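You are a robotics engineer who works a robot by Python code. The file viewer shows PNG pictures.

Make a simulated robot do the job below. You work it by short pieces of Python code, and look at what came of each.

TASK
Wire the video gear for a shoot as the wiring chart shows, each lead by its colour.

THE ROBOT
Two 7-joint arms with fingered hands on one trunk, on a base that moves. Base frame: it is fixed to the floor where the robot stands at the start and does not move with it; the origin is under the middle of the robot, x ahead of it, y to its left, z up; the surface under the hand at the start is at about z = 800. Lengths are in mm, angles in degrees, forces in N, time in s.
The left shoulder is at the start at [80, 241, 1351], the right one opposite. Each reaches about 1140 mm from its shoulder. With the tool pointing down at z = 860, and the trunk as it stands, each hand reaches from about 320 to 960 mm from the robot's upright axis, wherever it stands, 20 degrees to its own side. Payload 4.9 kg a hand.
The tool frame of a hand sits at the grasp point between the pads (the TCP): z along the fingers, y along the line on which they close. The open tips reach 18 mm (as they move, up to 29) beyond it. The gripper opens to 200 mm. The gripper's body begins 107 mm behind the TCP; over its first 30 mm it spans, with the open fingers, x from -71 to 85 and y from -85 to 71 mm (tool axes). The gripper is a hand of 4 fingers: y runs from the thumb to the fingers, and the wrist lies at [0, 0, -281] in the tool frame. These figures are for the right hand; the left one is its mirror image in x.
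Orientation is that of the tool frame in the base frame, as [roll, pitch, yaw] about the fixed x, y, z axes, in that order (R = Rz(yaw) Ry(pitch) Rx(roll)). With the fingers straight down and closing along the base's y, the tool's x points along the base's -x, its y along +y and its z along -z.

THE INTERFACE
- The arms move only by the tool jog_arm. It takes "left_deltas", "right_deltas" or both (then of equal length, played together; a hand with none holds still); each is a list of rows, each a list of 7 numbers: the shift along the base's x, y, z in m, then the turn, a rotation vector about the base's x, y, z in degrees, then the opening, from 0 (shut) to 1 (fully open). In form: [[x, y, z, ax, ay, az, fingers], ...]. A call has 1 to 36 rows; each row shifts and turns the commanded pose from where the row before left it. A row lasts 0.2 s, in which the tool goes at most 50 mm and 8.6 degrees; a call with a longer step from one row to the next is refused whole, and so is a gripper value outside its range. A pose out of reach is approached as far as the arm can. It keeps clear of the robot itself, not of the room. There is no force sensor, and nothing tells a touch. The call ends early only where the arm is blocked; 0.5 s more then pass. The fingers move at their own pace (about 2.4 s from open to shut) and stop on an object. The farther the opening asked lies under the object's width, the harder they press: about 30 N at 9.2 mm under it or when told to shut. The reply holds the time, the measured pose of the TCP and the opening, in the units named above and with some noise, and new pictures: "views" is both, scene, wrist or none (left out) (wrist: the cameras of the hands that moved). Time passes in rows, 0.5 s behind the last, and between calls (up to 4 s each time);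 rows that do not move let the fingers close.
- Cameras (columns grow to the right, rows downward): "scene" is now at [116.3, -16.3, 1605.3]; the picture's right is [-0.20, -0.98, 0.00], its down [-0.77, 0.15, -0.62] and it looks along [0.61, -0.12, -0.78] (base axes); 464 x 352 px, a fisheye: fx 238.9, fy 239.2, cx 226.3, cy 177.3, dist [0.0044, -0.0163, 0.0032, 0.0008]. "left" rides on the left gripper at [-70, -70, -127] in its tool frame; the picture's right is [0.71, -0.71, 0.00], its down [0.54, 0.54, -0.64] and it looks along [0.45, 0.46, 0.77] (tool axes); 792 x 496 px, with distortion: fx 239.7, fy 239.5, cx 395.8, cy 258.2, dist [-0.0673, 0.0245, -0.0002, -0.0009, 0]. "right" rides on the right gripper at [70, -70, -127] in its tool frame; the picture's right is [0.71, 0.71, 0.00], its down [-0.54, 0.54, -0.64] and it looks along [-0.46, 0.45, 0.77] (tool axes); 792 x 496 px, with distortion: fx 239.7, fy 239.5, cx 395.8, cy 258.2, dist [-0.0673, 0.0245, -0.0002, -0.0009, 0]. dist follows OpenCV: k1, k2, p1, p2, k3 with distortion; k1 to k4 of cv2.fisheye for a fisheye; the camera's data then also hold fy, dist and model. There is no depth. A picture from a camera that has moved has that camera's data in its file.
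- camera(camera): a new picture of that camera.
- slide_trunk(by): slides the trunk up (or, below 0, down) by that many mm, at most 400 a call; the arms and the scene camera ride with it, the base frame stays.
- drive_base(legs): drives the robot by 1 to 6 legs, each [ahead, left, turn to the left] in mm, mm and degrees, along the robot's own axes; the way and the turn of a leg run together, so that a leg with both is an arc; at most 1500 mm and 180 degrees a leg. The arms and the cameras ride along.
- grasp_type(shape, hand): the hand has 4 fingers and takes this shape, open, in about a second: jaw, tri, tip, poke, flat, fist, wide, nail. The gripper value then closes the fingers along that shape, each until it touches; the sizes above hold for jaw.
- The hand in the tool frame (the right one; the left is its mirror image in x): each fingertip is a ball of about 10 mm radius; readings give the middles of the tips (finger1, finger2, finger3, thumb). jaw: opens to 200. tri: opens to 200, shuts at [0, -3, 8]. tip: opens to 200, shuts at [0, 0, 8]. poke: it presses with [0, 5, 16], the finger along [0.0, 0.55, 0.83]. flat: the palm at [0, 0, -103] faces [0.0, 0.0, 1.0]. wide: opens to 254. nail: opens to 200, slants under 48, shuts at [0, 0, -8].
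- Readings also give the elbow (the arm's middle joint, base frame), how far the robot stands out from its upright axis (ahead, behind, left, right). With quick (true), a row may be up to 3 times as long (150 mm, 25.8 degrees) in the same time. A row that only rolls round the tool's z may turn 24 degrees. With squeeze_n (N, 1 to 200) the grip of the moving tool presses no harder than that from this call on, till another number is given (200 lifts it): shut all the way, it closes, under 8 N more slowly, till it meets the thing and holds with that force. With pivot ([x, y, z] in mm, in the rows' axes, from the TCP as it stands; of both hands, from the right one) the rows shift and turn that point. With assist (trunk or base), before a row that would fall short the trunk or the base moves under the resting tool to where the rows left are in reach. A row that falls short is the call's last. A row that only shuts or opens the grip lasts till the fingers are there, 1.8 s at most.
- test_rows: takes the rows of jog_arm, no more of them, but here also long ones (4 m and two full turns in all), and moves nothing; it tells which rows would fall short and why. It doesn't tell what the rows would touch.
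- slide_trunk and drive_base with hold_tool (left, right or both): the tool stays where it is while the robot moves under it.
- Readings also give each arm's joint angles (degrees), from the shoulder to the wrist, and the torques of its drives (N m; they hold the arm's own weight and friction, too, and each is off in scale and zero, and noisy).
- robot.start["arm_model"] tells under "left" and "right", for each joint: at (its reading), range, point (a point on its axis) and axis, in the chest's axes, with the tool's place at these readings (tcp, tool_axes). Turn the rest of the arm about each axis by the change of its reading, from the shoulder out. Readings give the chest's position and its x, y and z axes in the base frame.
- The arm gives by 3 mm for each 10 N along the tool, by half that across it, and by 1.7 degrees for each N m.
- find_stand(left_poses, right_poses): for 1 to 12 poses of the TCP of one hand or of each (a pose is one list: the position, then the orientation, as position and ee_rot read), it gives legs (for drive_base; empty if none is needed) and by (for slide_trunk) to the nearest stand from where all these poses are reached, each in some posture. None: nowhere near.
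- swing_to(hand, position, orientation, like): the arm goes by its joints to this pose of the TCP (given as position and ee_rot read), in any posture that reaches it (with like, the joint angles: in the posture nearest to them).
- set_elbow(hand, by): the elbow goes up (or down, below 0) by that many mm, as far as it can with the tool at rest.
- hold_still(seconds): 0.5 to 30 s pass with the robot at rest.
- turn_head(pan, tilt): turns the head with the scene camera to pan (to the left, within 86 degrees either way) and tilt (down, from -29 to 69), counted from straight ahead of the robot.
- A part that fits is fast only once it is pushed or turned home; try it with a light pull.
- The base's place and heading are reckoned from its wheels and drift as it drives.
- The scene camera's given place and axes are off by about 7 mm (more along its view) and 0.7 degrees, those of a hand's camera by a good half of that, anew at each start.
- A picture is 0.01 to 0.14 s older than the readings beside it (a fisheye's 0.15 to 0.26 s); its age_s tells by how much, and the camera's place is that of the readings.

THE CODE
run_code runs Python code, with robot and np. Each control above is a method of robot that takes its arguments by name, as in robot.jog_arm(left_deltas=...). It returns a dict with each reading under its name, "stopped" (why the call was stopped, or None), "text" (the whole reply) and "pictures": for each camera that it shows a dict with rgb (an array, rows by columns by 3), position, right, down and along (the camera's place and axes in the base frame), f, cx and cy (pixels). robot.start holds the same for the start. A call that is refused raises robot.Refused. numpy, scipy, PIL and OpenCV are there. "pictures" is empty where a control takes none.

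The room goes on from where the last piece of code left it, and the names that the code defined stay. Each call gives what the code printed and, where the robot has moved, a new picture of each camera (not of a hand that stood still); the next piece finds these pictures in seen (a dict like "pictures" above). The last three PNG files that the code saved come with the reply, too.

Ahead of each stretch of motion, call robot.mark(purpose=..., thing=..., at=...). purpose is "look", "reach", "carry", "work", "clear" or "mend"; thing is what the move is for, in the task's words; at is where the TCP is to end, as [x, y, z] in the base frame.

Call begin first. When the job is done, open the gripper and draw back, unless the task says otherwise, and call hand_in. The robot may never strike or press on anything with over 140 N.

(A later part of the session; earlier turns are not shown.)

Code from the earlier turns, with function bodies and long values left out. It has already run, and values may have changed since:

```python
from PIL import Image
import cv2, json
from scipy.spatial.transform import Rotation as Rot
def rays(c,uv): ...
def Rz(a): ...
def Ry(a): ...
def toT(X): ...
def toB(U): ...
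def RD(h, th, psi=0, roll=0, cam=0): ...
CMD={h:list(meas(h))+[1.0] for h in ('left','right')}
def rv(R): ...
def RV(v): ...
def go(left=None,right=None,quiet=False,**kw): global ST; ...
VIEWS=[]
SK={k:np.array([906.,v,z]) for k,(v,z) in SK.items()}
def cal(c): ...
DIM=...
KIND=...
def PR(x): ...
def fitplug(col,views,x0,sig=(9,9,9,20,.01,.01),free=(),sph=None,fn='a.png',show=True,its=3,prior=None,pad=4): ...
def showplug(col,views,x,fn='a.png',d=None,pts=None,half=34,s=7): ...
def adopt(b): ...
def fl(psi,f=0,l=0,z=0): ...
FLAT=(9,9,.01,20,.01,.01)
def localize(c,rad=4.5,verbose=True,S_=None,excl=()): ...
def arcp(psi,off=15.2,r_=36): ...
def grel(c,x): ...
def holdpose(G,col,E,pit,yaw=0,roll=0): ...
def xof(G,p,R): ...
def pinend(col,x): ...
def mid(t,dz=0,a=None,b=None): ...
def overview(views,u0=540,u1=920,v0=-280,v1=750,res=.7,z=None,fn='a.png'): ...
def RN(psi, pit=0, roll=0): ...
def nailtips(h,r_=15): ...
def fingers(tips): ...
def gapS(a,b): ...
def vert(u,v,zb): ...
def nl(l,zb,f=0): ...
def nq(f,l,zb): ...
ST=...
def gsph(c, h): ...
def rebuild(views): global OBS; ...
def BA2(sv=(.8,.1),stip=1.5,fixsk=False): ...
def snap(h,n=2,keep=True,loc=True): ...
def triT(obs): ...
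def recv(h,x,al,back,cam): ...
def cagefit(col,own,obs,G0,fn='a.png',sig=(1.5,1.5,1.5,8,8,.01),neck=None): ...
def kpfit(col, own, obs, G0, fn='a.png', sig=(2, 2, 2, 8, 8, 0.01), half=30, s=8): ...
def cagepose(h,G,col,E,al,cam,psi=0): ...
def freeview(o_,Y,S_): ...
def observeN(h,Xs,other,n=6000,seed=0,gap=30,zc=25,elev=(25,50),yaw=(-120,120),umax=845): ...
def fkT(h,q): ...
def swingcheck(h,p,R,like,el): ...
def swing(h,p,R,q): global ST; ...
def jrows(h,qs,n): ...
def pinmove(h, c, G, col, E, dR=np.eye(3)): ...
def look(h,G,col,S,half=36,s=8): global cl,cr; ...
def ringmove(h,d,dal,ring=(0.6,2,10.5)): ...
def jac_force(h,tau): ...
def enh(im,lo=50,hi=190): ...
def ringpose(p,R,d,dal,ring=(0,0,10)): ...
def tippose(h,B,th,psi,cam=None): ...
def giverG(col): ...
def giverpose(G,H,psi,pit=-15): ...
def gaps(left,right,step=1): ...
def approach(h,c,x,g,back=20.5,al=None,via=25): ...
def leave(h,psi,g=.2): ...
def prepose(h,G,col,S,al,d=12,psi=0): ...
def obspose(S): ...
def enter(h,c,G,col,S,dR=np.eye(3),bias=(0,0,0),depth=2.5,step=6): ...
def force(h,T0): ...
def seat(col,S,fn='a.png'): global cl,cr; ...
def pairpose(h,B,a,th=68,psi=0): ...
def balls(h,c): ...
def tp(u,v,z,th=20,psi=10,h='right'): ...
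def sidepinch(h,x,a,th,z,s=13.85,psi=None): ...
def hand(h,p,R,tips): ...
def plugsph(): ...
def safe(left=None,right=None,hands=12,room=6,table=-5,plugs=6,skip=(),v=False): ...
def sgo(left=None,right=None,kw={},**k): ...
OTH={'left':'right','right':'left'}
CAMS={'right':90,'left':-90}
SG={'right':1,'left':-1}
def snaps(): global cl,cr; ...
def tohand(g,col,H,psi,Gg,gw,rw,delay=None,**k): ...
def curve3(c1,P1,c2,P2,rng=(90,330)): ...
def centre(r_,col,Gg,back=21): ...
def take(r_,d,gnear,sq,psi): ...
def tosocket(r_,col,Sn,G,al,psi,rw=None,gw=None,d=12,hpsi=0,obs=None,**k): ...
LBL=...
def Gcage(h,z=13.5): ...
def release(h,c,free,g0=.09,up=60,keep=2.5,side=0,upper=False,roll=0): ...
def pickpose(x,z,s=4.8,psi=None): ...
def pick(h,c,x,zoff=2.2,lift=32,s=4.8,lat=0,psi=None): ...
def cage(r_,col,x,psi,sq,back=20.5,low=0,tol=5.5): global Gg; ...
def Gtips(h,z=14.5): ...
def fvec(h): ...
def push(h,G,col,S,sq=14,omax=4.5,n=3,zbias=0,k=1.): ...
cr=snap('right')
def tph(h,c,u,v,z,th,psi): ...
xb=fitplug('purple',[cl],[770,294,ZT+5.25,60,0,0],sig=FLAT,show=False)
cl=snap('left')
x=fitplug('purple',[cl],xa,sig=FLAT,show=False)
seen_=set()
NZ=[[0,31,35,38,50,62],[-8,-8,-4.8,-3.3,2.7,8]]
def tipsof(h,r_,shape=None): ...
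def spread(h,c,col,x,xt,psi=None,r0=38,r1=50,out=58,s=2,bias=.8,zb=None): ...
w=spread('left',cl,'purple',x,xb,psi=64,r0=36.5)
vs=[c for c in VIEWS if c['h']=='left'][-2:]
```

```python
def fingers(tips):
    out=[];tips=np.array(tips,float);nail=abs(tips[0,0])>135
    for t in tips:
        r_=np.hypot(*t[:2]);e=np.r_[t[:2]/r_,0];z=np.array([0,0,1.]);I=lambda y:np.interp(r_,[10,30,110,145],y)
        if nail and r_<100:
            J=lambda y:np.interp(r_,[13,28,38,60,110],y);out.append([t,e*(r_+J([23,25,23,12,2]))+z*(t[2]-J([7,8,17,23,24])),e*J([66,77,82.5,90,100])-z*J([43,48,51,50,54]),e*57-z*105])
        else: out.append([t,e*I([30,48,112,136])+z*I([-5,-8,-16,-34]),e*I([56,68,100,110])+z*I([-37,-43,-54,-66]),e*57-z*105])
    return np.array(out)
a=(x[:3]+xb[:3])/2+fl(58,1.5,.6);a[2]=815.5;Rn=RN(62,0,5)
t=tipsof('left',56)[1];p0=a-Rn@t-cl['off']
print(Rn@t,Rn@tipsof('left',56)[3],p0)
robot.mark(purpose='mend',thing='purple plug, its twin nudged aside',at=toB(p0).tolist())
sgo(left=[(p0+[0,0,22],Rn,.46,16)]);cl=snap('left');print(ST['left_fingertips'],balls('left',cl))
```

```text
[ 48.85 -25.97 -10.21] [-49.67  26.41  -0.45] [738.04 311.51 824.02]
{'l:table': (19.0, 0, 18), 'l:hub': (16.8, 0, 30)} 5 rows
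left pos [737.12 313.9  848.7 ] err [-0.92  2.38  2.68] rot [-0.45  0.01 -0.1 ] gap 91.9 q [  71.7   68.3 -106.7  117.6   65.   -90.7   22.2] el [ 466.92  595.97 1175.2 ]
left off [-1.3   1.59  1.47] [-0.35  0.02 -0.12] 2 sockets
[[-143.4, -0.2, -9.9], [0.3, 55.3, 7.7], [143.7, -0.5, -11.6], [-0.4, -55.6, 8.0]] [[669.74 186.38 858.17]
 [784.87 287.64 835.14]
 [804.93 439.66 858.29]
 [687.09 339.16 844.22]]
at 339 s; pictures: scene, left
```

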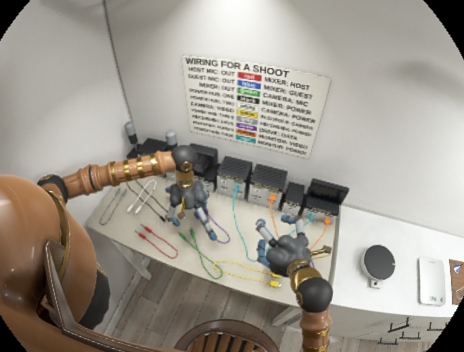

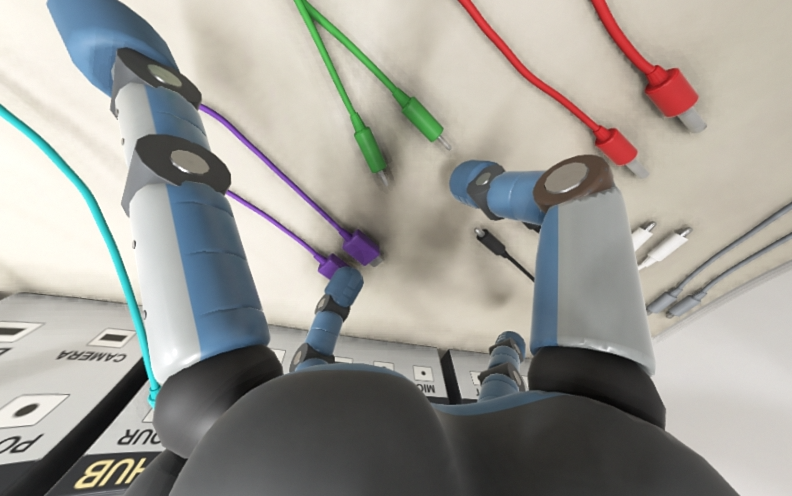

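```python
NZ=[[0,31,55],[-8,-8,8]]
p0=CMD['left'][0]+a-balls('left',cl)[1]
pk,Rk=pickpose(x,838,psi=60)
w=[(p0+[0,0,8],None,.46,12),(p0,None,.46,8),(p0+fl(58,0,42,-2),None,.46,11),(p0+fl(58,0,39,20),None,.3,22),(pk+[-10,6,6],Rk,.16,24),(pk,Rk,.16,12)]
robot.mark(purpose='reach',thing='purple plug, its twin nudged aside',at=toB(pk).tolist())
sgo(left=w,room=4);cl=snap('left');x=fitplug('purple',[cl],x,sig=FLAT,show=False);print(x)
Image.fromarray(np.hstack([cv2.resize(showplug('purple',[cl],x,None),(600,600)),cv2.resize(overview([cl],u0=690,u1=890,v0=180,v1=380,res=.3,fn=None),(600,600))])).save('a.png')
```

```text
{'l:table': (-0.1, 6, 18), 'l:cam': (13.2, 15, 36), 'l:hub': (17.3, 15, 30)} 16 rows
left pos [808.24 281.52 840.4 ] err [ 0.31 -0.25  2.4 ] rot [-0.26  0.15 -0.2 ] gap 31.9 q [  64.9   66.7 -103.2  110.1   63.8  -86.4   18.9] el [ 508.32  566.91 1168.5 ]
left off [-0.87 -0.61  1.24] [-0.27  0.12 -0.25] 8 sockets
[804.85 272.98 805.75  56.44  -0.     0.  ]
at 343 s; pictures: scene, left, a.png
```

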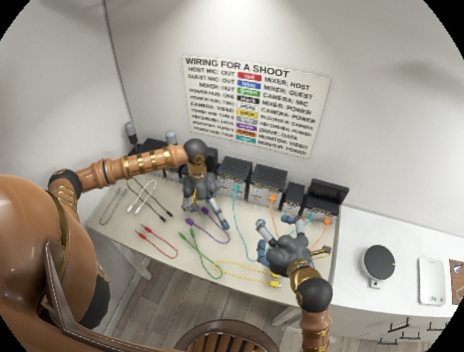

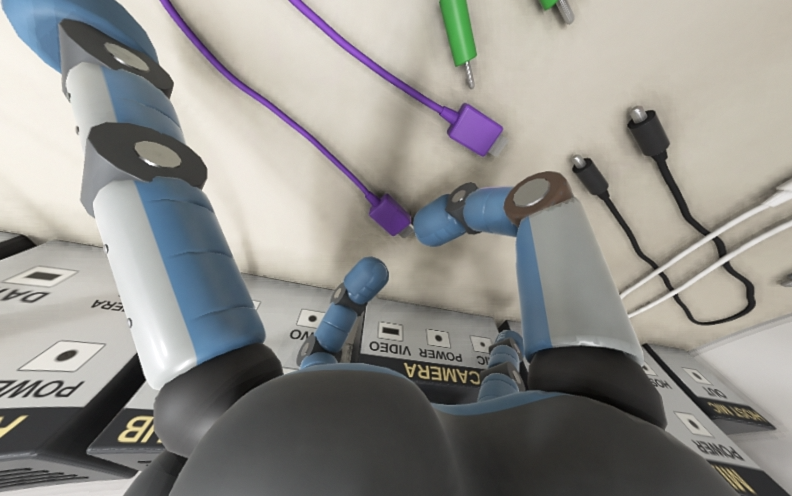

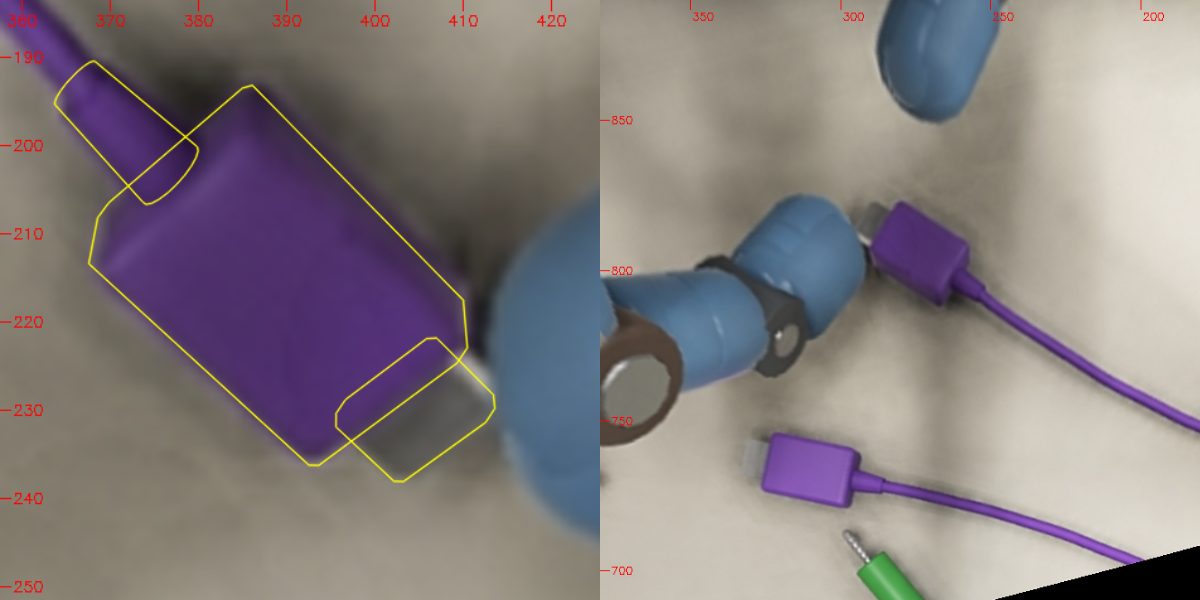

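```python
robot.mark(purpose='reach',thing='purple plug',at=toB(pickpose(x,801.7)[0]).tolist())
gp=pick('left',cl,x,psi=60);print(gp)
import linecache
ks=sorted([k for k in linecache.cache if k.startswith('code')],key=lambda k:int(k[4:]))
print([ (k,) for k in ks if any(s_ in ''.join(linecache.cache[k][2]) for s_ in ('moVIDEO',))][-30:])
```

```text
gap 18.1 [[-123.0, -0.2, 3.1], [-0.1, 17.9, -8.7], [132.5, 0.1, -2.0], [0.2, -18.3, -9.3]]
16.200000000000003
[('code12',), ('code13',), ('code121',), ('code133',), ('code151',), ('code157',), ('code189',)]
at 346 s; pictures: scene, left
```

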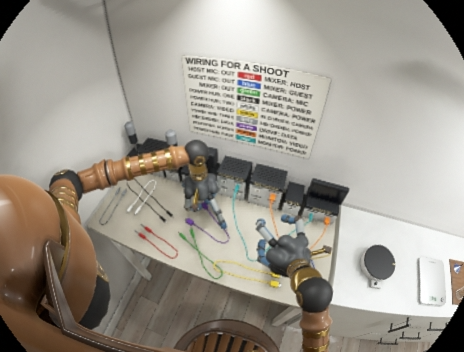

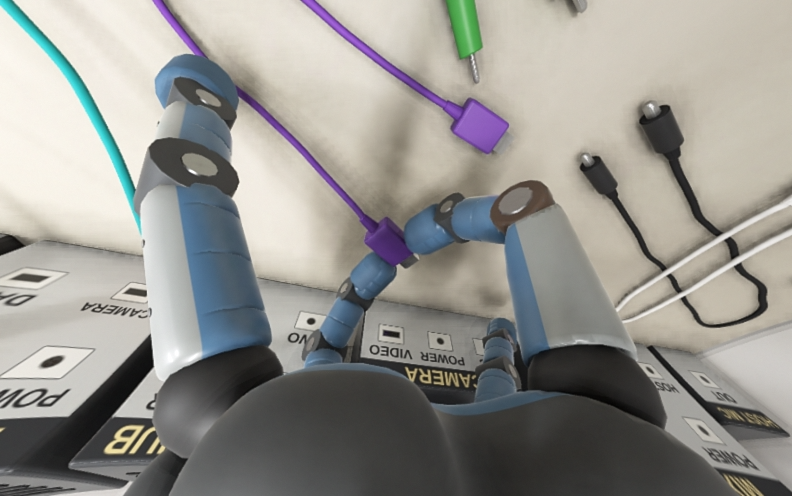

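```python
for nm in ('moPOWER','moVIDEO'):
    S=SK[nm];print(nm);last=None
    for i,c in enumerate(VIEWS):
        if c['h']!='right' or 'off' not in c: continue
        p,R=c['tcp']
        if np.linalg.norm(p-S-[-35,0,8])<25 and R[0,2]>.85:
            t=c['tips'];b=p+t@R.T-S;j=np.argsort(b[:,2])
            if last is not None and np.linalg.norm(p-last)<.7: continue
            last=p;print(i,'tilt %.0f'%np.degrees(np.arcsin(-R[2,2])),'lo',b[j[:2]].mean(0).round(1),'hi',b[j[2:]].mean(0).round(1),'mid z %.1f'%b[:,2].mean(),'r',np.hypot(t[:,0],t[:,1]).round(),'off',c['off'].round(1))
```

```text
moPOWER
55 tilt 17 lo [-40.1  -2.4   0.5] hi [-36.   -2.9  19.1] mid z 9.8 r [13. 15. 12. 11.] off [ 1.8 -1.4 -0.5]
57 tilt 15 lo [-27.   -0.4  -1.7] hi [-23.9  -0.8  16.8] mid z 7.6 r [13. 15. 12. 10.] off [-0.3 -1.9 -2. ]
59 tilt 15 lo [-24.9  -0.   -0.4] hi [-21.8  -0.4  18.1] mid z 8.9 r [13. 15. 12. 10.] off [-2.2 -1.9 -1.7]
61 tilt 21 lo [-26.    0.   -2.9] hi [-21.   -0.2  15.5] mid z 6.3 r [13. 15. 12. 10.] off [-1.9 -1.6  1.7]
63 tilt 22 lo [-25.6   2.1  -5.9] hi [-20.5   1.   11.3] mid z 2.7 r [12. 17. 12.  8.] off [-2.6 -1.3  3.4]
65 tilt 22 lo [-25.4  -0.   -7.5] hi [-20.5  -0.6   9.4] mid z 1.0 r [12. 17. 12.  8.] off [-2.4  0.1  3.7]
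68 tilt 23 lo [-22.9   0.4  -7.2] hi [-19.5  -0.8  10.4] mid z 1.6 r [12. 17. 11.  8.] off [-4.6 -0.   2.8]
70 tilt 23 lo [-19.3  -0.   -7.1] hi [-16.   -1.1  10.4] mid z 1.7 r [12. 17. 11.  8.] off [-5.5 -0.4  2.1]
72 tilt 23 lo [-18.5  -0.   -6.8] hi [-15.1  -1.2  10.7] mid z 2.0 r [12. 17. 11.  8.] off [-7.7 -0.4  1.6]
74 tilt 23 lo [-20.3  -0.9  -6.2] hi [-16.7  -1.4  10.7] mid z 2.3 r [12. 17. 11.  8.] off [ 2.2 -0.6  0.1]
76 tilt 23 lo [-21.9  -0.   -6.1] hi [-19.2  -1.2  10.5] mid z 2.2 r [11. 17. 11.  7.] off [ 2.7 -0.6 -0.5]
80 tilt 23 lo [-20.2  -0.5  -6.4] hi [-16.6  -0.6  11.3] mid z 2.5 r [13. 17. 11.  6.] off [-4.4 -0.3 -0.1]
moVIDEO
98 tilt 17 lo [-39.6  -0.7  -6. ] hi [-31.7  -3.8  18.6] mid z 6.3 r [16. 17. 16. 17.] off [ 2.2 -2.4 -1.5]
99 tilt 17 lo [-30.3   9.2  -4.1] hi [-22.4   6.5  20.5] mid z 8.2 r [16. 17. 16. 17.] off [ 3.6 -0.2 -2.1]
101 tilt 17 lo [-28.3   7.   -3.2] hi [-20.4   4.3  21.4] mid z 9.1 r [16. 17. 16. 17.] off [ 1.5 -0.1 -1.3]
103 tilt 21 lo [-27.3   7.2  -7.6] hi [-20.3   5.2  15.3] mid z 3.9 r [18. 16. 12. 14.] off [-3.6  0.9  3.1]
105 tilt 21 lo [-26.8   7.4 -10.6] hi [-19.2   5.5  12.9] mid z 1.2 r [18. 16. 12. 16.] off [-0.8  1.5  4.7]
107 tilt 21 lo [-25.8   7.6  -9.3] hi [-19.8   5.   13.4] mid z 2.1 r [16. 15. 11. 16.] off [-5.9  1.2  4.2]
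109 tilt 22 lo [-23.    8.5  -5.7] hi [-16.5   4.7  14.3] mid z 4.3 r [17. 12. 11. 14.] off [-2.2  2.   1.2]
111 tilt 25 lo [-20.4   7.8  -4.7] hi [-13.6   5.4  14.9] mid z 5.1 r [19. 10.  9. 13.] off [-5.2  2.8  2.1]
113 tilt 25 lo [-18.9   7.8  -4.9] hi [-12.9   6.4  14.7] mid z 4.9 r [19. 10. 10. 11.] off [-7.6  2.8  2. ]
117 tilt 22 lo [-46.   -6.4   4.4] hi [-39.   -6.7  21.4] mid z 12.9 r [13. 13. 13. 14.] off [ 1.9 -0.3 -1.7]
121 tilt 23 lo [-38.   -4.3  -3.5] hi [-29.2  -4.3  20.6] mid z 8.6 r [19. 19. 17. 18.] off [-5.3 -4.  -3.3]
123 tilt 24 lo [-37.5  -2.9   0.6] hi [-28.3  -1.9  25.1] mid z 12.8 r [24. 17. 17. 18.] off [-11.6  -6.   -2.6]
125 tilt 17 lo [-25.   -4.2  -1.1] hi [-12.2  -4.3  39.7] mid z 19.3 r [29. 31. 31. 31.] off [ 2.2 -0.8 -2.1]
127 tilt 14 lo [-19.3  -0.7   6.4] hi [-14.9  -1.4  30.3] mid z 18.3 r [21. 21. 15. 20.] off [ 0.8 -1.8 -0.8]
129 tilt 14 lo [-16.2   0.6   1. ] hi [-11.7   0.5  22.6] mid z 11.8 r [21. 21. 15. 17.] off [-1.1 -1.9 -1.1]
131 tilt 20 lo [-44.6   0.1   5.9] hi [-38.9  -0.4  20.5] mid z 13.2 r [12. 11. 10. 11.] off [ 1.3 -0.6 -1.7]
132 tilt 20 lo [-37.    1.    1.4] hi [-28.1   1.   27.4] mid z 14.4 r [20. 20. 19. 20.] off [ 1.8  0.1 -1.3]
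134 tilt 21 lo [-36.8   1.5   0.1] hi [-27.2   0.2  26. ] mid z 13.1 r [20. 20. 19. 20.] off [-4.4  0.4 -1.4]
136 tilt 21 lo [-37.7   0.8   0.4] hi [-27.2   0.4  26.8] mid z 13.6 r [21. 20. 19. 20.] off [-8.5  0.6 -0.9]
at 346 s; pictures: none, as the robot has not moved
```

```python
cl=snap('left');Gg=giverG('purple');x=fitplug('purple',[cl],xof(Gg,*cl['tcp']),sig=(3,1,.5,10,3,.01),fn=None);print(grel(cl,x))
H,psi=np.array([775,200,1015.]),30;p=CMD['left'][0]
xh=tohand('left','purple',H,psi,Gg,[(p+[-3,0,24],None,0,12),(p+[-30,-35,140],RN(52),0,30)],[((690,50,955),RD('right',64,30,0,90),.4,25,5)],hands=10)
```

```text
left off [-0.43  0.01  2.25] [-0.55  0.12 -0.49] 6 sockets
(array([-8.4 ,  0.75, -3.62]), array([[ 0.99,  0.11,  0.04],
       [ 0.11, -0.99,  0.01],
       [ 0.05, -0.  , -1.  ]]))
{'l:cam': (18.1, 0, 36), 'b:hands': (-0.2, 8, 0, 36)} 15 rows
{'l:cam': (18.1, 0, 36), 'b:hands': (8.6, 9, 0, 41)} 16 rows
{'l:cam': (18.1, 0, 36), 'b:hands': (16.8, 9, 0, 41)} 17 rows
left pos [ 781.78  206.37 1012.3 ] err [-0.11  2.39  2.54] rot [-0.13  0.04  0.03] gap 16.8 q [ 56.3  75.2 -87.6 112.3  92.1 -98.6  -2.7] el [ 573.01  555.98 1238.9 ]
right pos [ 704.32  158.61 1015.9 ] err [ 2.43  0.82 -0.82] rot [-0.23  0.2  -0.22] gap 79.2 q [ -12.2  -19.8  -37.3  126.   -47.6  -23.7 -102.3] el [ 170.86 -266.01  918.6 ]
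left off [-0.17  0.38  0.82] [-0.13  0.09 -0.01] 6 sockets
right off [ 1.75  1.49 -0.78] [-0.2   0.2  -0.14] 4 sockets
plug [ 775.2   200.6  1018.77   28.01   -5.      2.25] in giver [-9.41  0.01 -5.95] 16.8
at 351 s; pictures: scene, right, left, a.png
```

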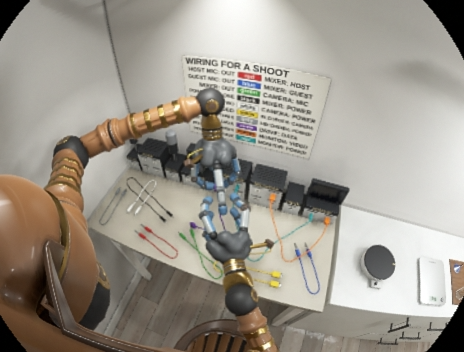

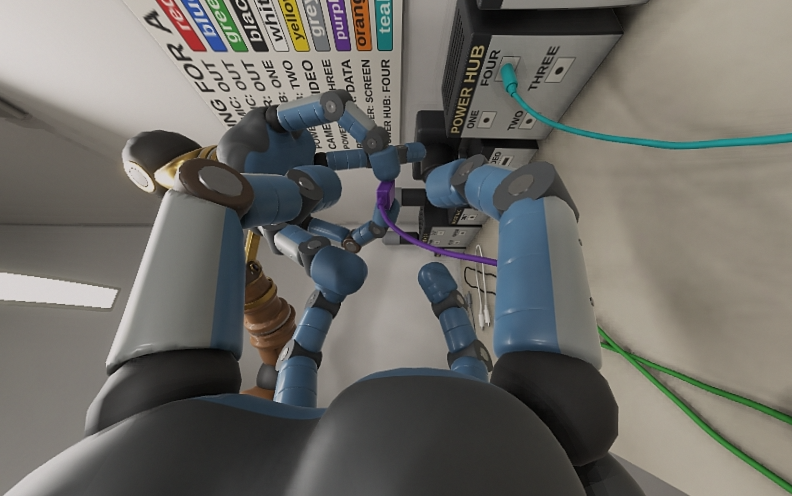

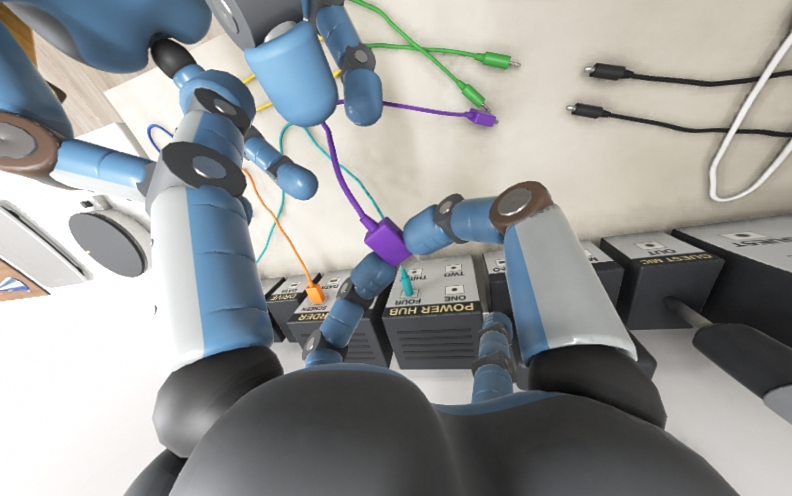

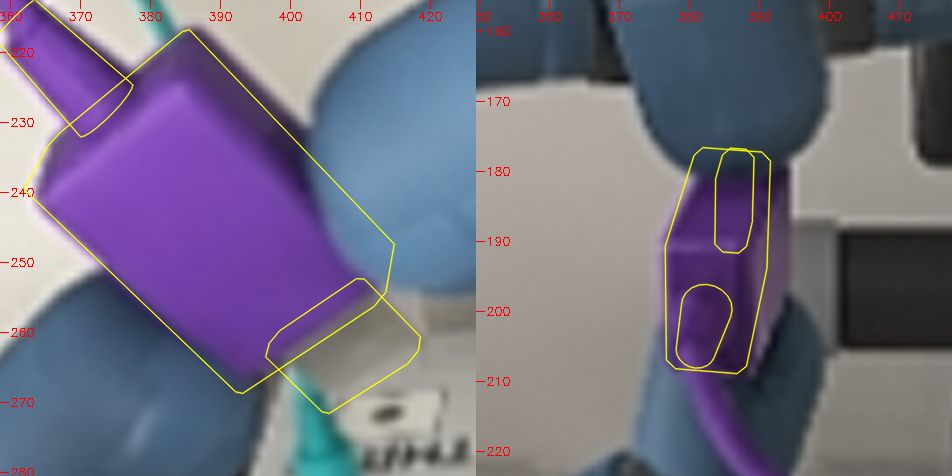

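```python
W,Hh=9.25,5.25
xh,_=kpfit('purple',cl,[(cl,(-27.5,W,Hh),(384,224.5),.7),(cl,(-27.5,-W,Hh),(363.5,241),.7),(cl,(0,-W,Hh),(393,267.5),.7),(cl,(-27.5,W,-Hh),(386,217),.7),(cr,(-27.5,-W,Hh),(376.7,190),.6),(cr,(-27.5,-W,-Hh),(387.7,190),.6),(cr,(-27.5,W,Hh),(377.3,208),.6),(cr,(-27.5,W,-Hh),(388.7,209.2),.6),(cr,(0,W,-Hh),(394.3,198),.7)],Gg,sig=(3,3,3,8,8,5),half=34,s=7)
Y=curve3(cr,[(385,215),(392,228),(410,241),(440,252),(470,258),(495,263)],cl,[(366,220),(350,197),(338,170),(330,140),(325,122)])
p,R=cr['tcp'];Z=(Y[:,:3]-p)@R;print(np.c_[(Z[:,0]-Z[:,1])/2**.5,(Z[:,0]+Z[:,1])/2**.5,Z[:,2],Y[:,3]].round(1))
```

```text
res [ 0.07 -0.23 -0.22  0.27  0.56  0.02 -0.04 -0.8  -0.15 -0.41  0.31  0.31 -0.13 -0.01 -0.28  0.04 -0.09 -1.17] plug [ 775.2   201.08 1017.3    28.53  -11.27    0.99] 
 in hand: centre [-8.8  -0.41 -4.59] axis [99.74  2.48 -6.73] pin end [12.9   0.12 -6.05] | pin at [ 793.94  211.27 1013.05]
[[ -2.9  -1.3  45.4   0.3]
 [ -6.1   4.5  30.8   0.2]
 [ -8.   18.   16.3   0.4]
 [ -6.7  38.    1.6   0.3]
 [ -3.7  56.   -8.4   0.2]
 [ -1.7  69.9 -15.5   3.3]]
at 351 s; pictures: a.png
```

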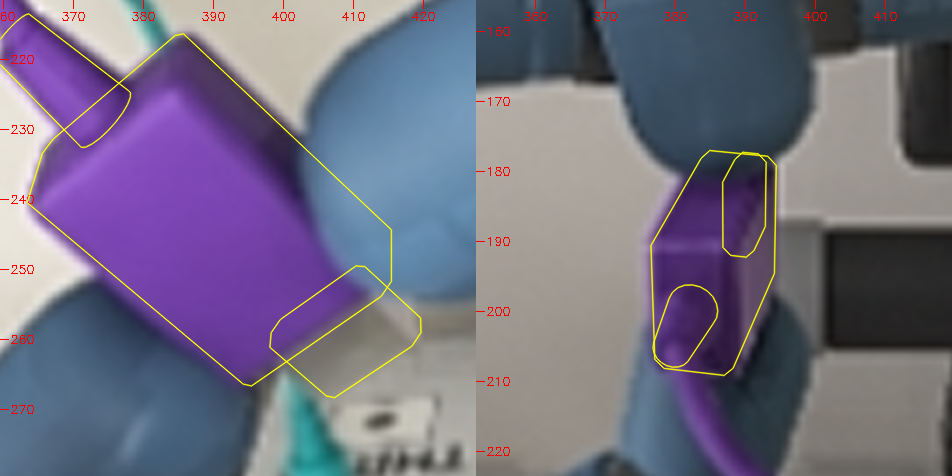

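```python
def take(r_,d,gnear,sq,psi,gf=0):
    p,R,_=CMD[r_];d=d+np.clip(d,-1,1)*.3
    go(**{r_:[(p+d,R,gnear,3),(None,None,gf)]},squeeze_n=sq,quiet=True);t=np.array(ST[r_+'_fingertips']);print('cage',t.tolist());return t
def cage(r_,col,x,psi,sq,back=20.5,low=0,tol=5.5,gf=None):
    global Gg
    g=OTH[r_];c={'left':cl,'right':cr};Gg=grel(c[g],x);flat=DIM[KIND[col]]['box'];g1=.17 if flat or KIND[col]=='jack' else .15
    Rr=RD(r_,90,psi,0,CAMS[r_]);pr=x[:3]+PR(x)[:,0]*(13.85-back)-8*Rr[:,2]-c[r_]['off']-Rr[:,2]*1.5
    w=[(pr-28*Rr[:,2]+[0,0,-low],Rr,g1+.13,22),(pr,Rr,g1,10)]
    robot.mark(purpose='reach',thing=col+' plug, from the other hand',at=toB(pr).tolist())
    sgo(**{r_:w},hands=-3,kw=dict(quiet=True));d=centre(r_,col,Gg,back)
    assert np.linalg.norm(d)<tol
    t=take(r_,d,g1-.035,sq,psi,(.04 if flat else 0) if gf is None else gf);r=np.hypot(t[:,0],t[:,1]);print(r.round(1),ST[r_+'_finger_gap'])
cage('right','purple',xh,psi,7)
C=snaps();showplug('purple',[cl,cr],xof(Gg,*cl['tcp']),fn='b.png',half=50,s=6);
```

```text
{'b:hands': (5.8, 4, 56, 18)} 5 rows
left off [-0.46  0.4   0.95] [-0.13  0.05 -0.02] 5 sockets
right off [ 0.78  0.14 -1.58] [-0.2   0.19 -0.1 ] 4 sockets
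ring error [-1.3  -0.07  2.77] [[26.1, 0.3, 8.6], [0.2, 24.5, 7.1], [-25.6, 0.2, 7.2], [-0.6, -24.8, 8.7]]
cage [[19.4, -0.1, 5.5], [0.2, 18.9, 5.9], [-18.8, 0.5, 6.3], [0.1, -18.8, 6.1]]
[19.4 18.9 18.8 18.8] 27.4
left off [-0.39  0.38  1.07] [-0.14  0.05 -0.  ] 5 sockets
right off [ 0.46 -0.51 -1.51] [-0.21  0.21 -0.16] 5 sockets
at 355 s; pictures: scene, right, a.png, b.png
```

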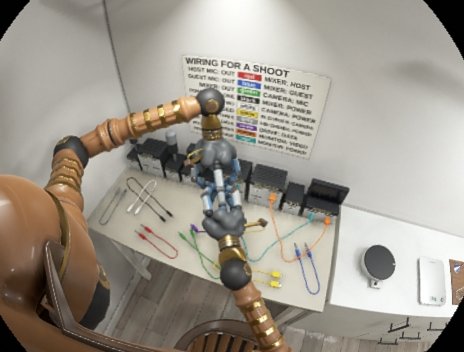

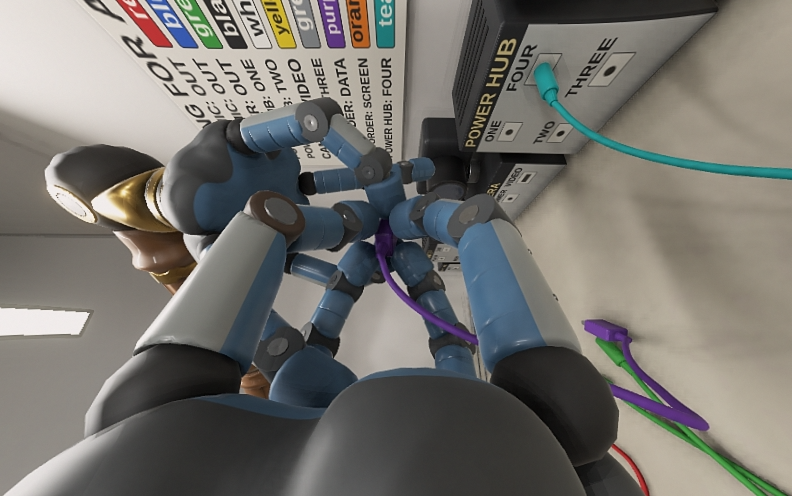

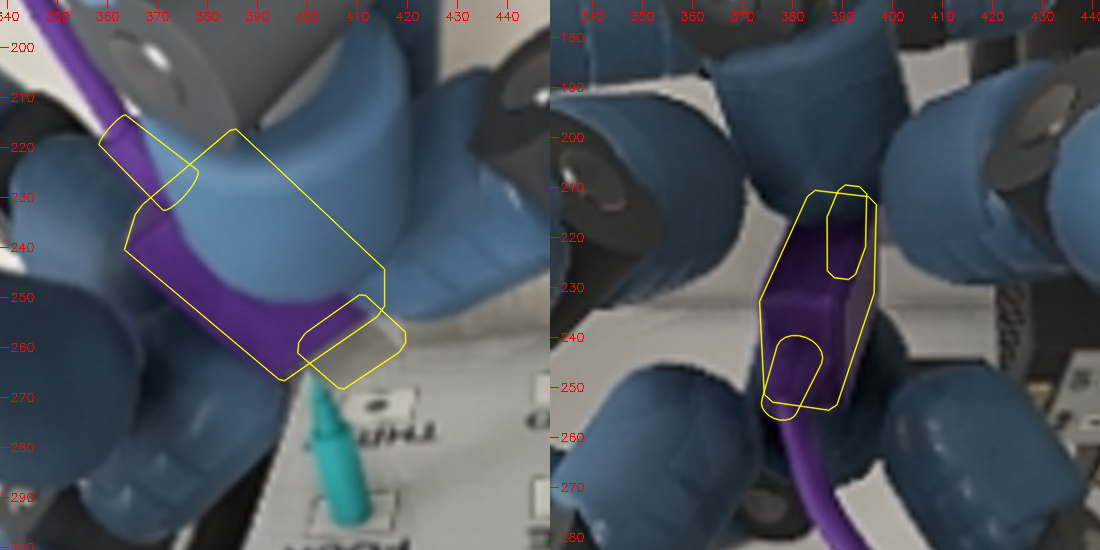

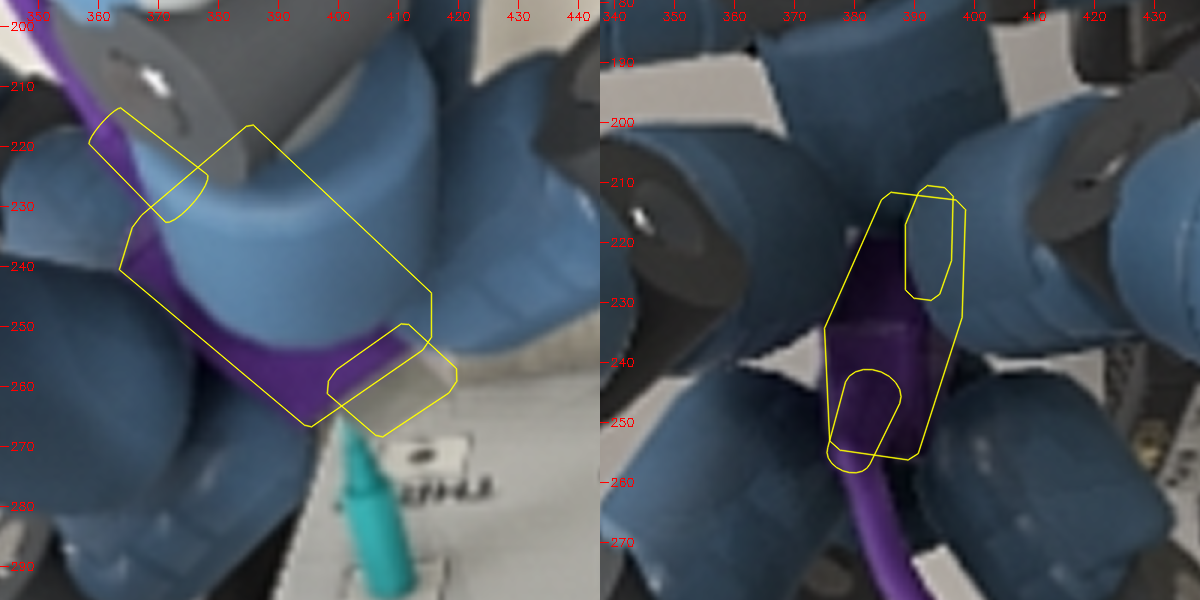

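```python
def tosocket(r_,col,Sn,G,al,psi,rw=None,gw=None,d=12,hpsi=0,obs=None,via=None,**k):
    g=OTH[r_];S=SK[Sn];pe,Re_=prepose(r_,G,col,S,al,d,hpsi);pL,RL=obs or obspose(S);s_=SG[r_];cam=CAMS[r_]
    if CMD[g][2]<.1:
        wl=leave(g,psi);robot.mark(purpose='clear',thing=col+' plug, handed over',at=toB(wl[-1][0]).tolist())
        go(**{g:wl},squeeze_n=200,quiet=True);print('cage',ST[r_+'_fingertips'])
    p0=CMD[g][0];pr0=CMD[r_][0];top_=max(pL[2]+60,p0[2]-20);e=Rot.from_matrix(RL@np.diag([1.,-1,-1])).as_euler('ZYX',degrees=True)
    wg=gw or [(p0+[-6,0,25],RN(psi-12*s_,-10),None,20),(np.r_[765,(p0[1]+pL[1])/2+20*s_,max(top_,1050)],RN((psi+e[0])/2-8*s_,0),None,28),(pL+[0,15*s_,50],Rz(7*s_)@RL,None,30),(pL,RL,None,18)]
    wr=(rw or [])+[(pe+(via if via is not None else [-22,0,30 if al>10 else 12]),RD(r_,90-al-2,hpsi,0,cam),None,28,5),(pe,Re_,None,12,2)]
    for t in range(7):
        w={g:[(None,None,None)]*(2*t)+wg,r_:wr}
        try: safe(**w,**k);break
        except RuntimeError as e:
            if t==6 or 'hands' not in str(e): raise
    robot.mark(purpose='carry',thing=col+' lead to '+LBL[Sn],at=toB(pe).tolist())
    go(**w);return look(r_,G,col,S,half=42,s=7)
Gc=Gcage('right',13.5);Sx=SK['drive']
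x=tosocket('right','purple','drive',Gc,19,psi,rw=[((778,130,995),RD('right',85,24,0,90),None,18,4),((812,-35,930),RD('right',72,6,0,90),None,28,5)])
T0=np.array(ST['right_joint torques'])
```

```text
cage [[18.3, -0.4, 6.1], [0.2, 18.9, 5.9], [-18.0, -0.3, 5.2], [0.1, -18.8, 6.1]]
{'r:table': (9.2, 17, 12)} 22 rows
left pos [757.54 146.99 901.9 ] err [-1.17  1.21  0.95] rot [0.42 0.07 0.01] gap 39.0 q [  53.2   80.1 -108.9  126.4   64.7  -77.4 -137.1] el [ 593.25  542.22 1262.4 ]
right pos [859.9  -55.01 849.8 ] err [ 1.52  3.2  -0.63] rot [ 0.03 -0.06 -0.11] gap 26.6 q [  2.2 -14.  -30.3 112.6 -48.4 -38.7 -91.7] el [ 221.04 -239.83  905.9 ]
left off [-1.03  0.79  1.26] [0.4  0.11 0.06] 1 sockets
right off [ 1.15  2.17 -2.38] [ 0.01 -0.03 -0.13] 3 sockets
plug [872.3  -56.08 843.65  -0.13 -18.97   0.01] pin-socket [-10.84   2.1   -2.37]
[[18.3, -0.4, 6.1], [0.9, 19.2, 5.4], [-19.2, 0.1, 6.4], [0.1, -18.8, 6.1]] [1.79, 10.57, -2.12, 15.59, -1.4, 1.13, -0.5]
at 362 s; pictures: scene, right, left, a.png
```

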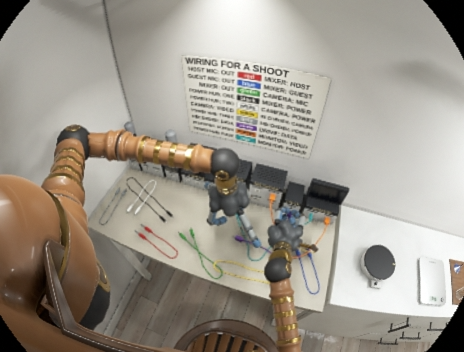

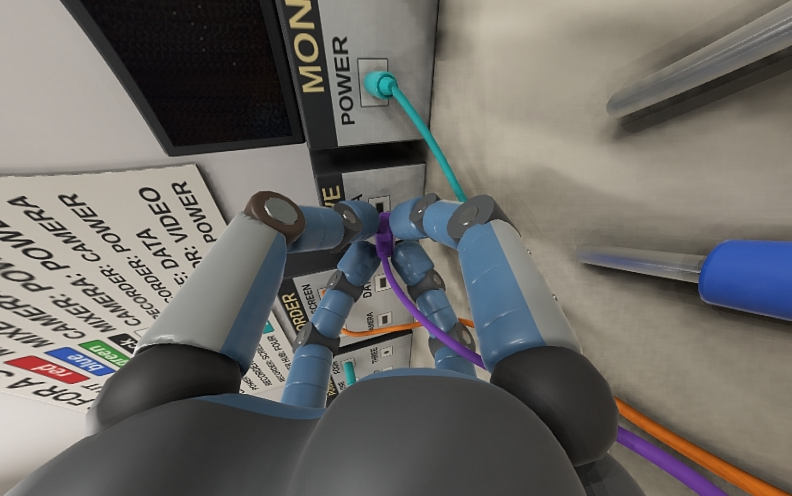

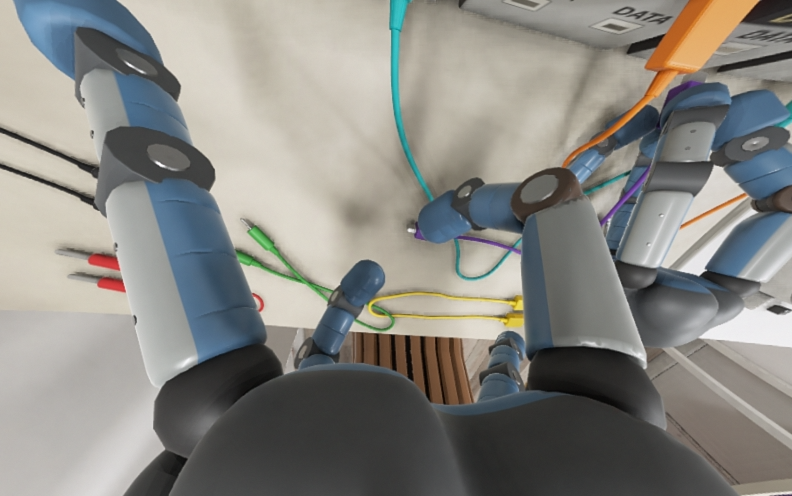

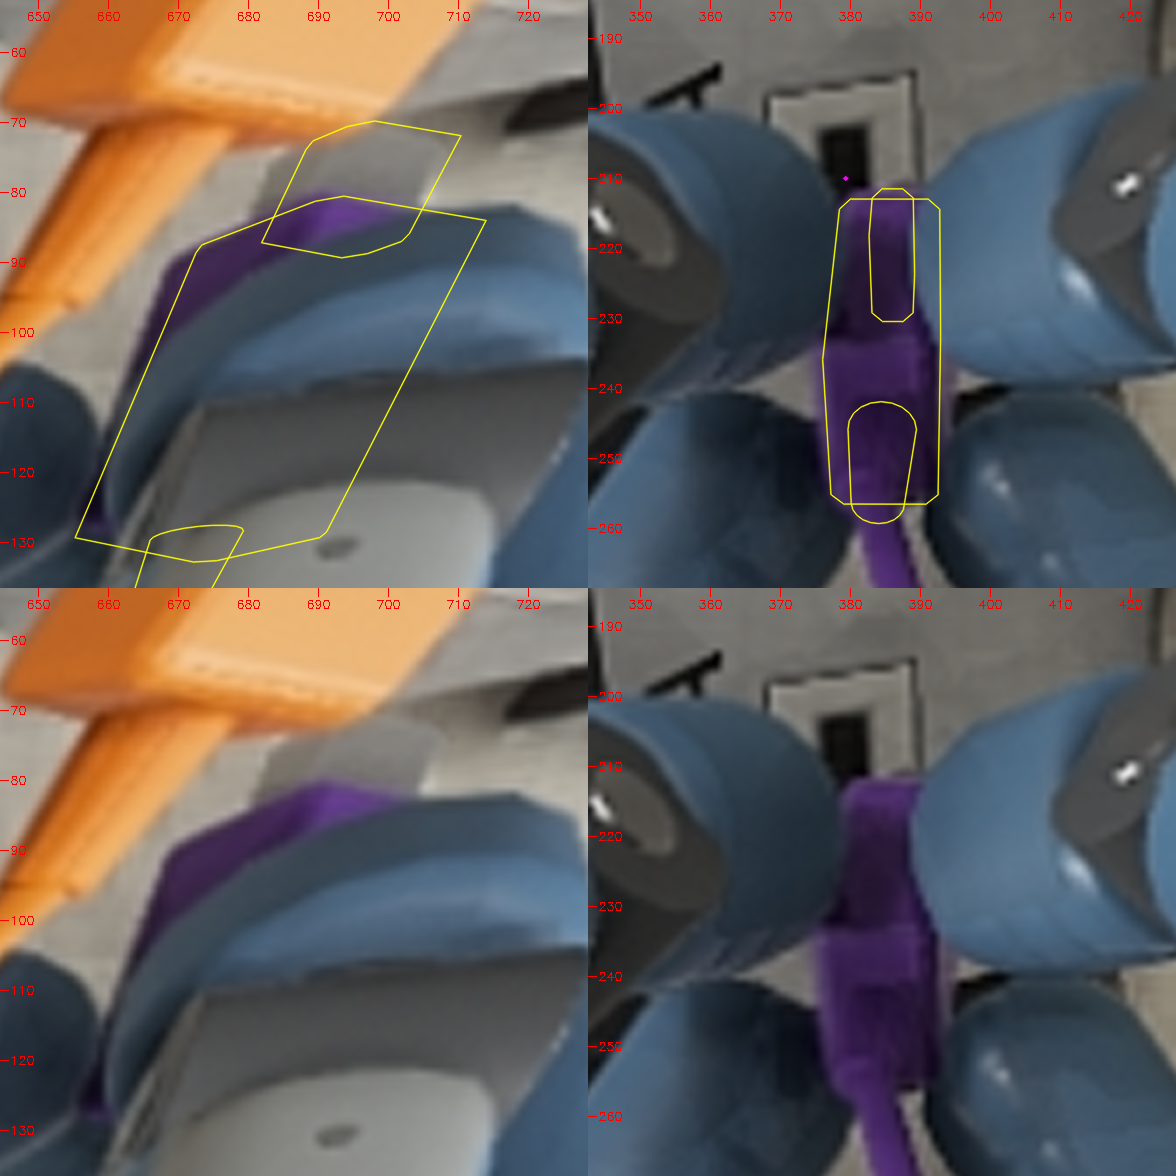

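```python
print([k for k,_ in cl['ob']],[k for k,_ in cr['ob']])
x1,G1=kpfit('purple',cr,[(cl,(0,W,Hh),(690,80),1),(cl,(0,W,-Hh),(669.5,88.5),1),(cl,(-27.5,W,-Hh),(656.5,128.5),1),(cl,(8,-6,2.25),(708,73.5),1.2),(cr,(0,-W,Hh),(379,211.5),.6),(cr,(-27.5,-W,Hh),(375.3,233.2),.6),(cr,(-27.5,W,-Hh),(392.3,258),.7),(cr,(-27.5,W,Hh),(377,257),.8),(cr,-38.5,(383,255.5),1.2)],Gc,sig=(2,1,1,4,4,3),half=40,s=8)
print(pinend('purple',x1)-Sx)
```

```text
['rDATA'] ['THREE', 'rCAMERA', 'rDATA']
res [ 0.23  0.1   0.01  0.21 -0.59  0.17  0.27 -0.17  0.41  0.58  0.02  0.29 -0.25 -0.77 -0.16 -0.48 -0.2   0.14] plug [872.4  -56.18 843.37  -0.02 -21.86   0.27] 
 in hand: centre [ 0.24  0.09 13.69] axis [ 3.44  3.68 99.87] pin end [ 0.99  0.89 35.41] | pin at [892.59 -56.19 835.27]
[-11.12   2.03  -3.68]
at 362 s; pictures: a.png
```

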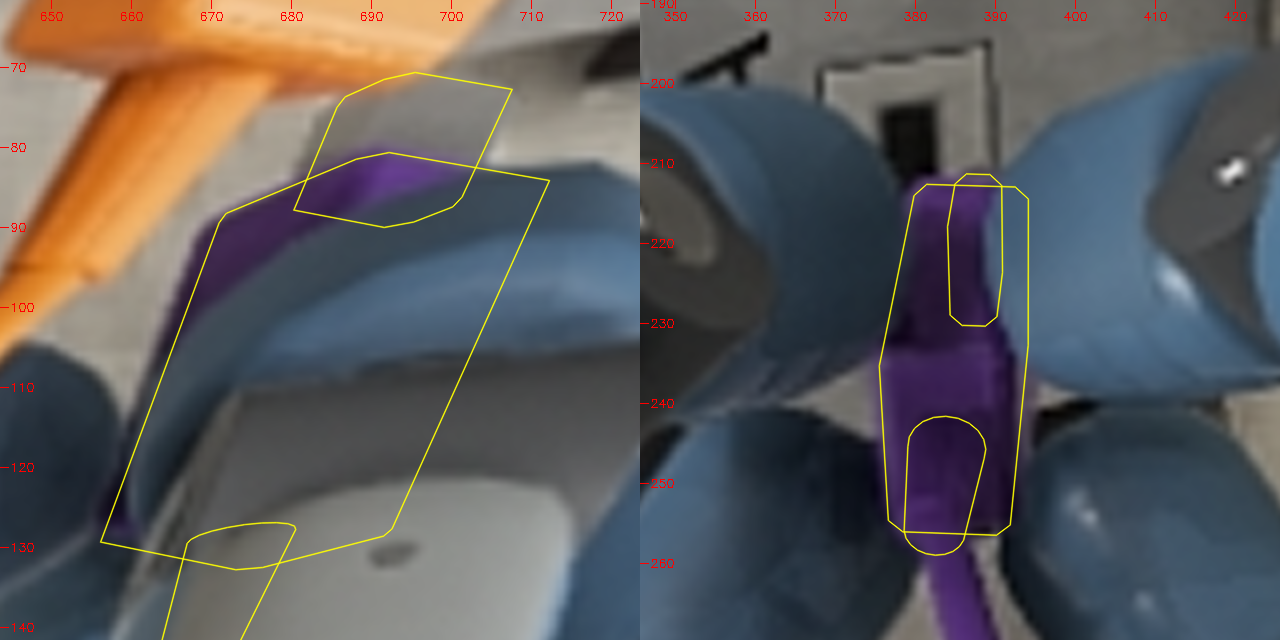

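```python
Gc=G1;free=cr['off'].copy()
robot.mark(purpose='work',thing='purple plug into DRIVE DATA',at=toB(CMD['right'][0]+[19,-2,-6]).tolist())
enter('right',cr,Gc,'purple',Sx,Ry(-4),bias=(0,0,-.4),depth=3.5)
x=look('right',Gc,'purple',Sx,half=42,s=7);print(fvec('right').round(1),(balls('right',cr)-Sx).mean(0))
```

```text
right off [ 1.31  0.49 -2.41] [-0.18  0.18 -0.14] 3 sockets
before entry [-2.89 -1.72  0.35]
left off [-1.58  0.11  1.47] [0.39 0.06 0.14] 1 sockets
right off [-1.21 -0.44 -0.86] [-0.2   0.22 -0.11] 3 sockets
plug [884.01 -59.1  846.83  -0.07 -18.11   0.04] pin-socket [ 0.97 -0.91  1.12]
[[17.8, 0.8, 5.4], [1.1, 17.8, 4.6], [-18.2, -1.1, 4.7], [0.1, -18.8, 6.1]] [2.29, 14.22, -1.11, 16.75, -1.41, 1.29, -0.4]
[-5.9 -0.5 -1.1] [-27.81  -1.13  10.42]
at 364 s; pictures: scene, right, a.png
```

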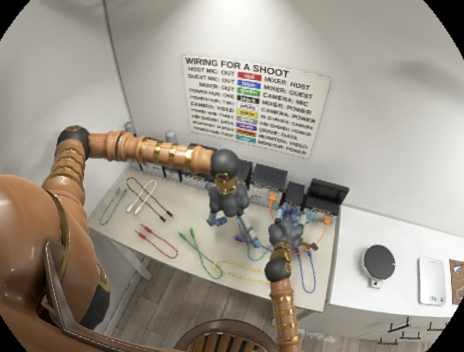

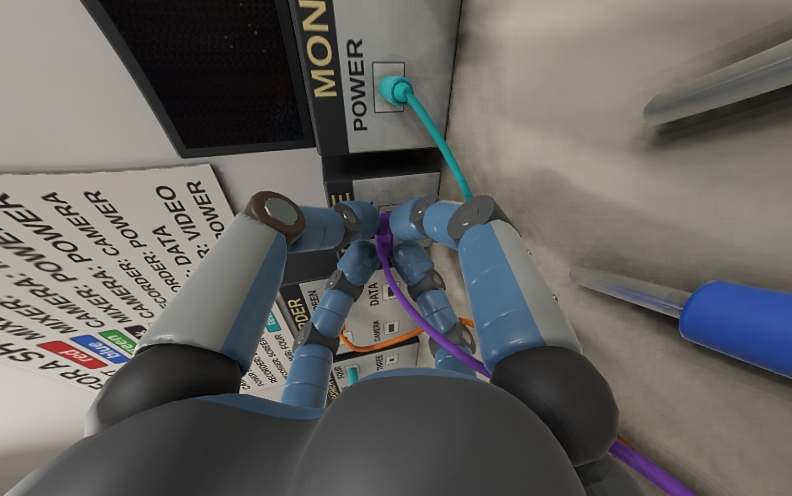

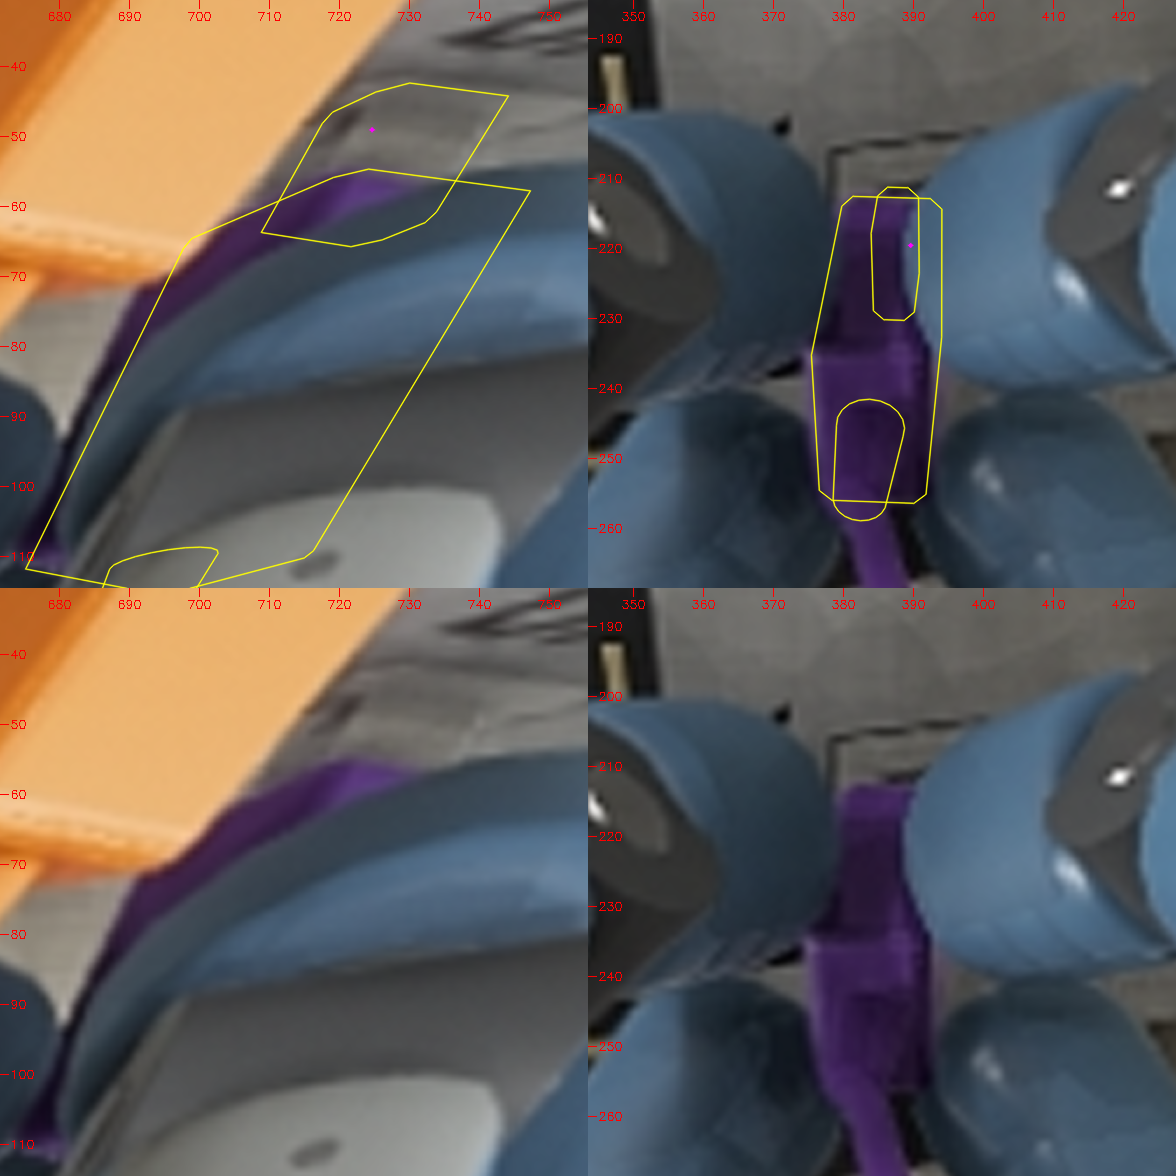

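```python
p,R,g=CMD['right'];rg=(0,0,6)
w=[(*ringpose(p,R,[0,1.2,-2.5],1,rg),None,3,2),(*ringpose(p,R,[2,1.2,-6.5],4,rg),None,2.3,2),(*ringpose(p,R,[4.5,1.2,-10],8,rg),None,2.3,2)]
sgo(right=w,kw=dict(squeeze_n=6),room=0)
x=look('right',Gc,'purple',Sx,half=42,s=7);print(fvec('right').round(1),(balls('right',cr)-Sx).mean(0))
```

```text
{'r:table': (4.2, 2, 12), 'r:drive': (5.5, 4, 36)} 5 rows
right pos [876.49 -55.46 844.6 ] err [-0.36  1.86  2.29] rot [-0.11 -0.26 -0.2 ] gap 26.5 q [  1.8 -10.5 -30.1 111.8 -41.9 -43.8 -96.1] el [ 245.11 -245.58  906.2 ]
left off [-1.63 -0.04  1.54] [0.39 0.06 0.14] 1 sockets
right off [-0.97  1.36  1.02] [-0.12 -0.2  -0.17] 3 sockets
plug [888.4  -56.12 837.81  -0.12 -25.68   0.14] pin-socket [  4.3    2.05 -10.57]
[[16.9, 1.2, 5.2], [1.9, 18.6, 5.5], [-16.9, -1.7, 4.7], [0.1, -18.8, 6.1]] [0.61, 14.1, -0.76, 13.7, -0.5, 1.23, -0.36]
[-11.4  -3.5   4.2] [-22.97   1.75   2.09]
at 365 s; pictures: scene, right, a.png
```

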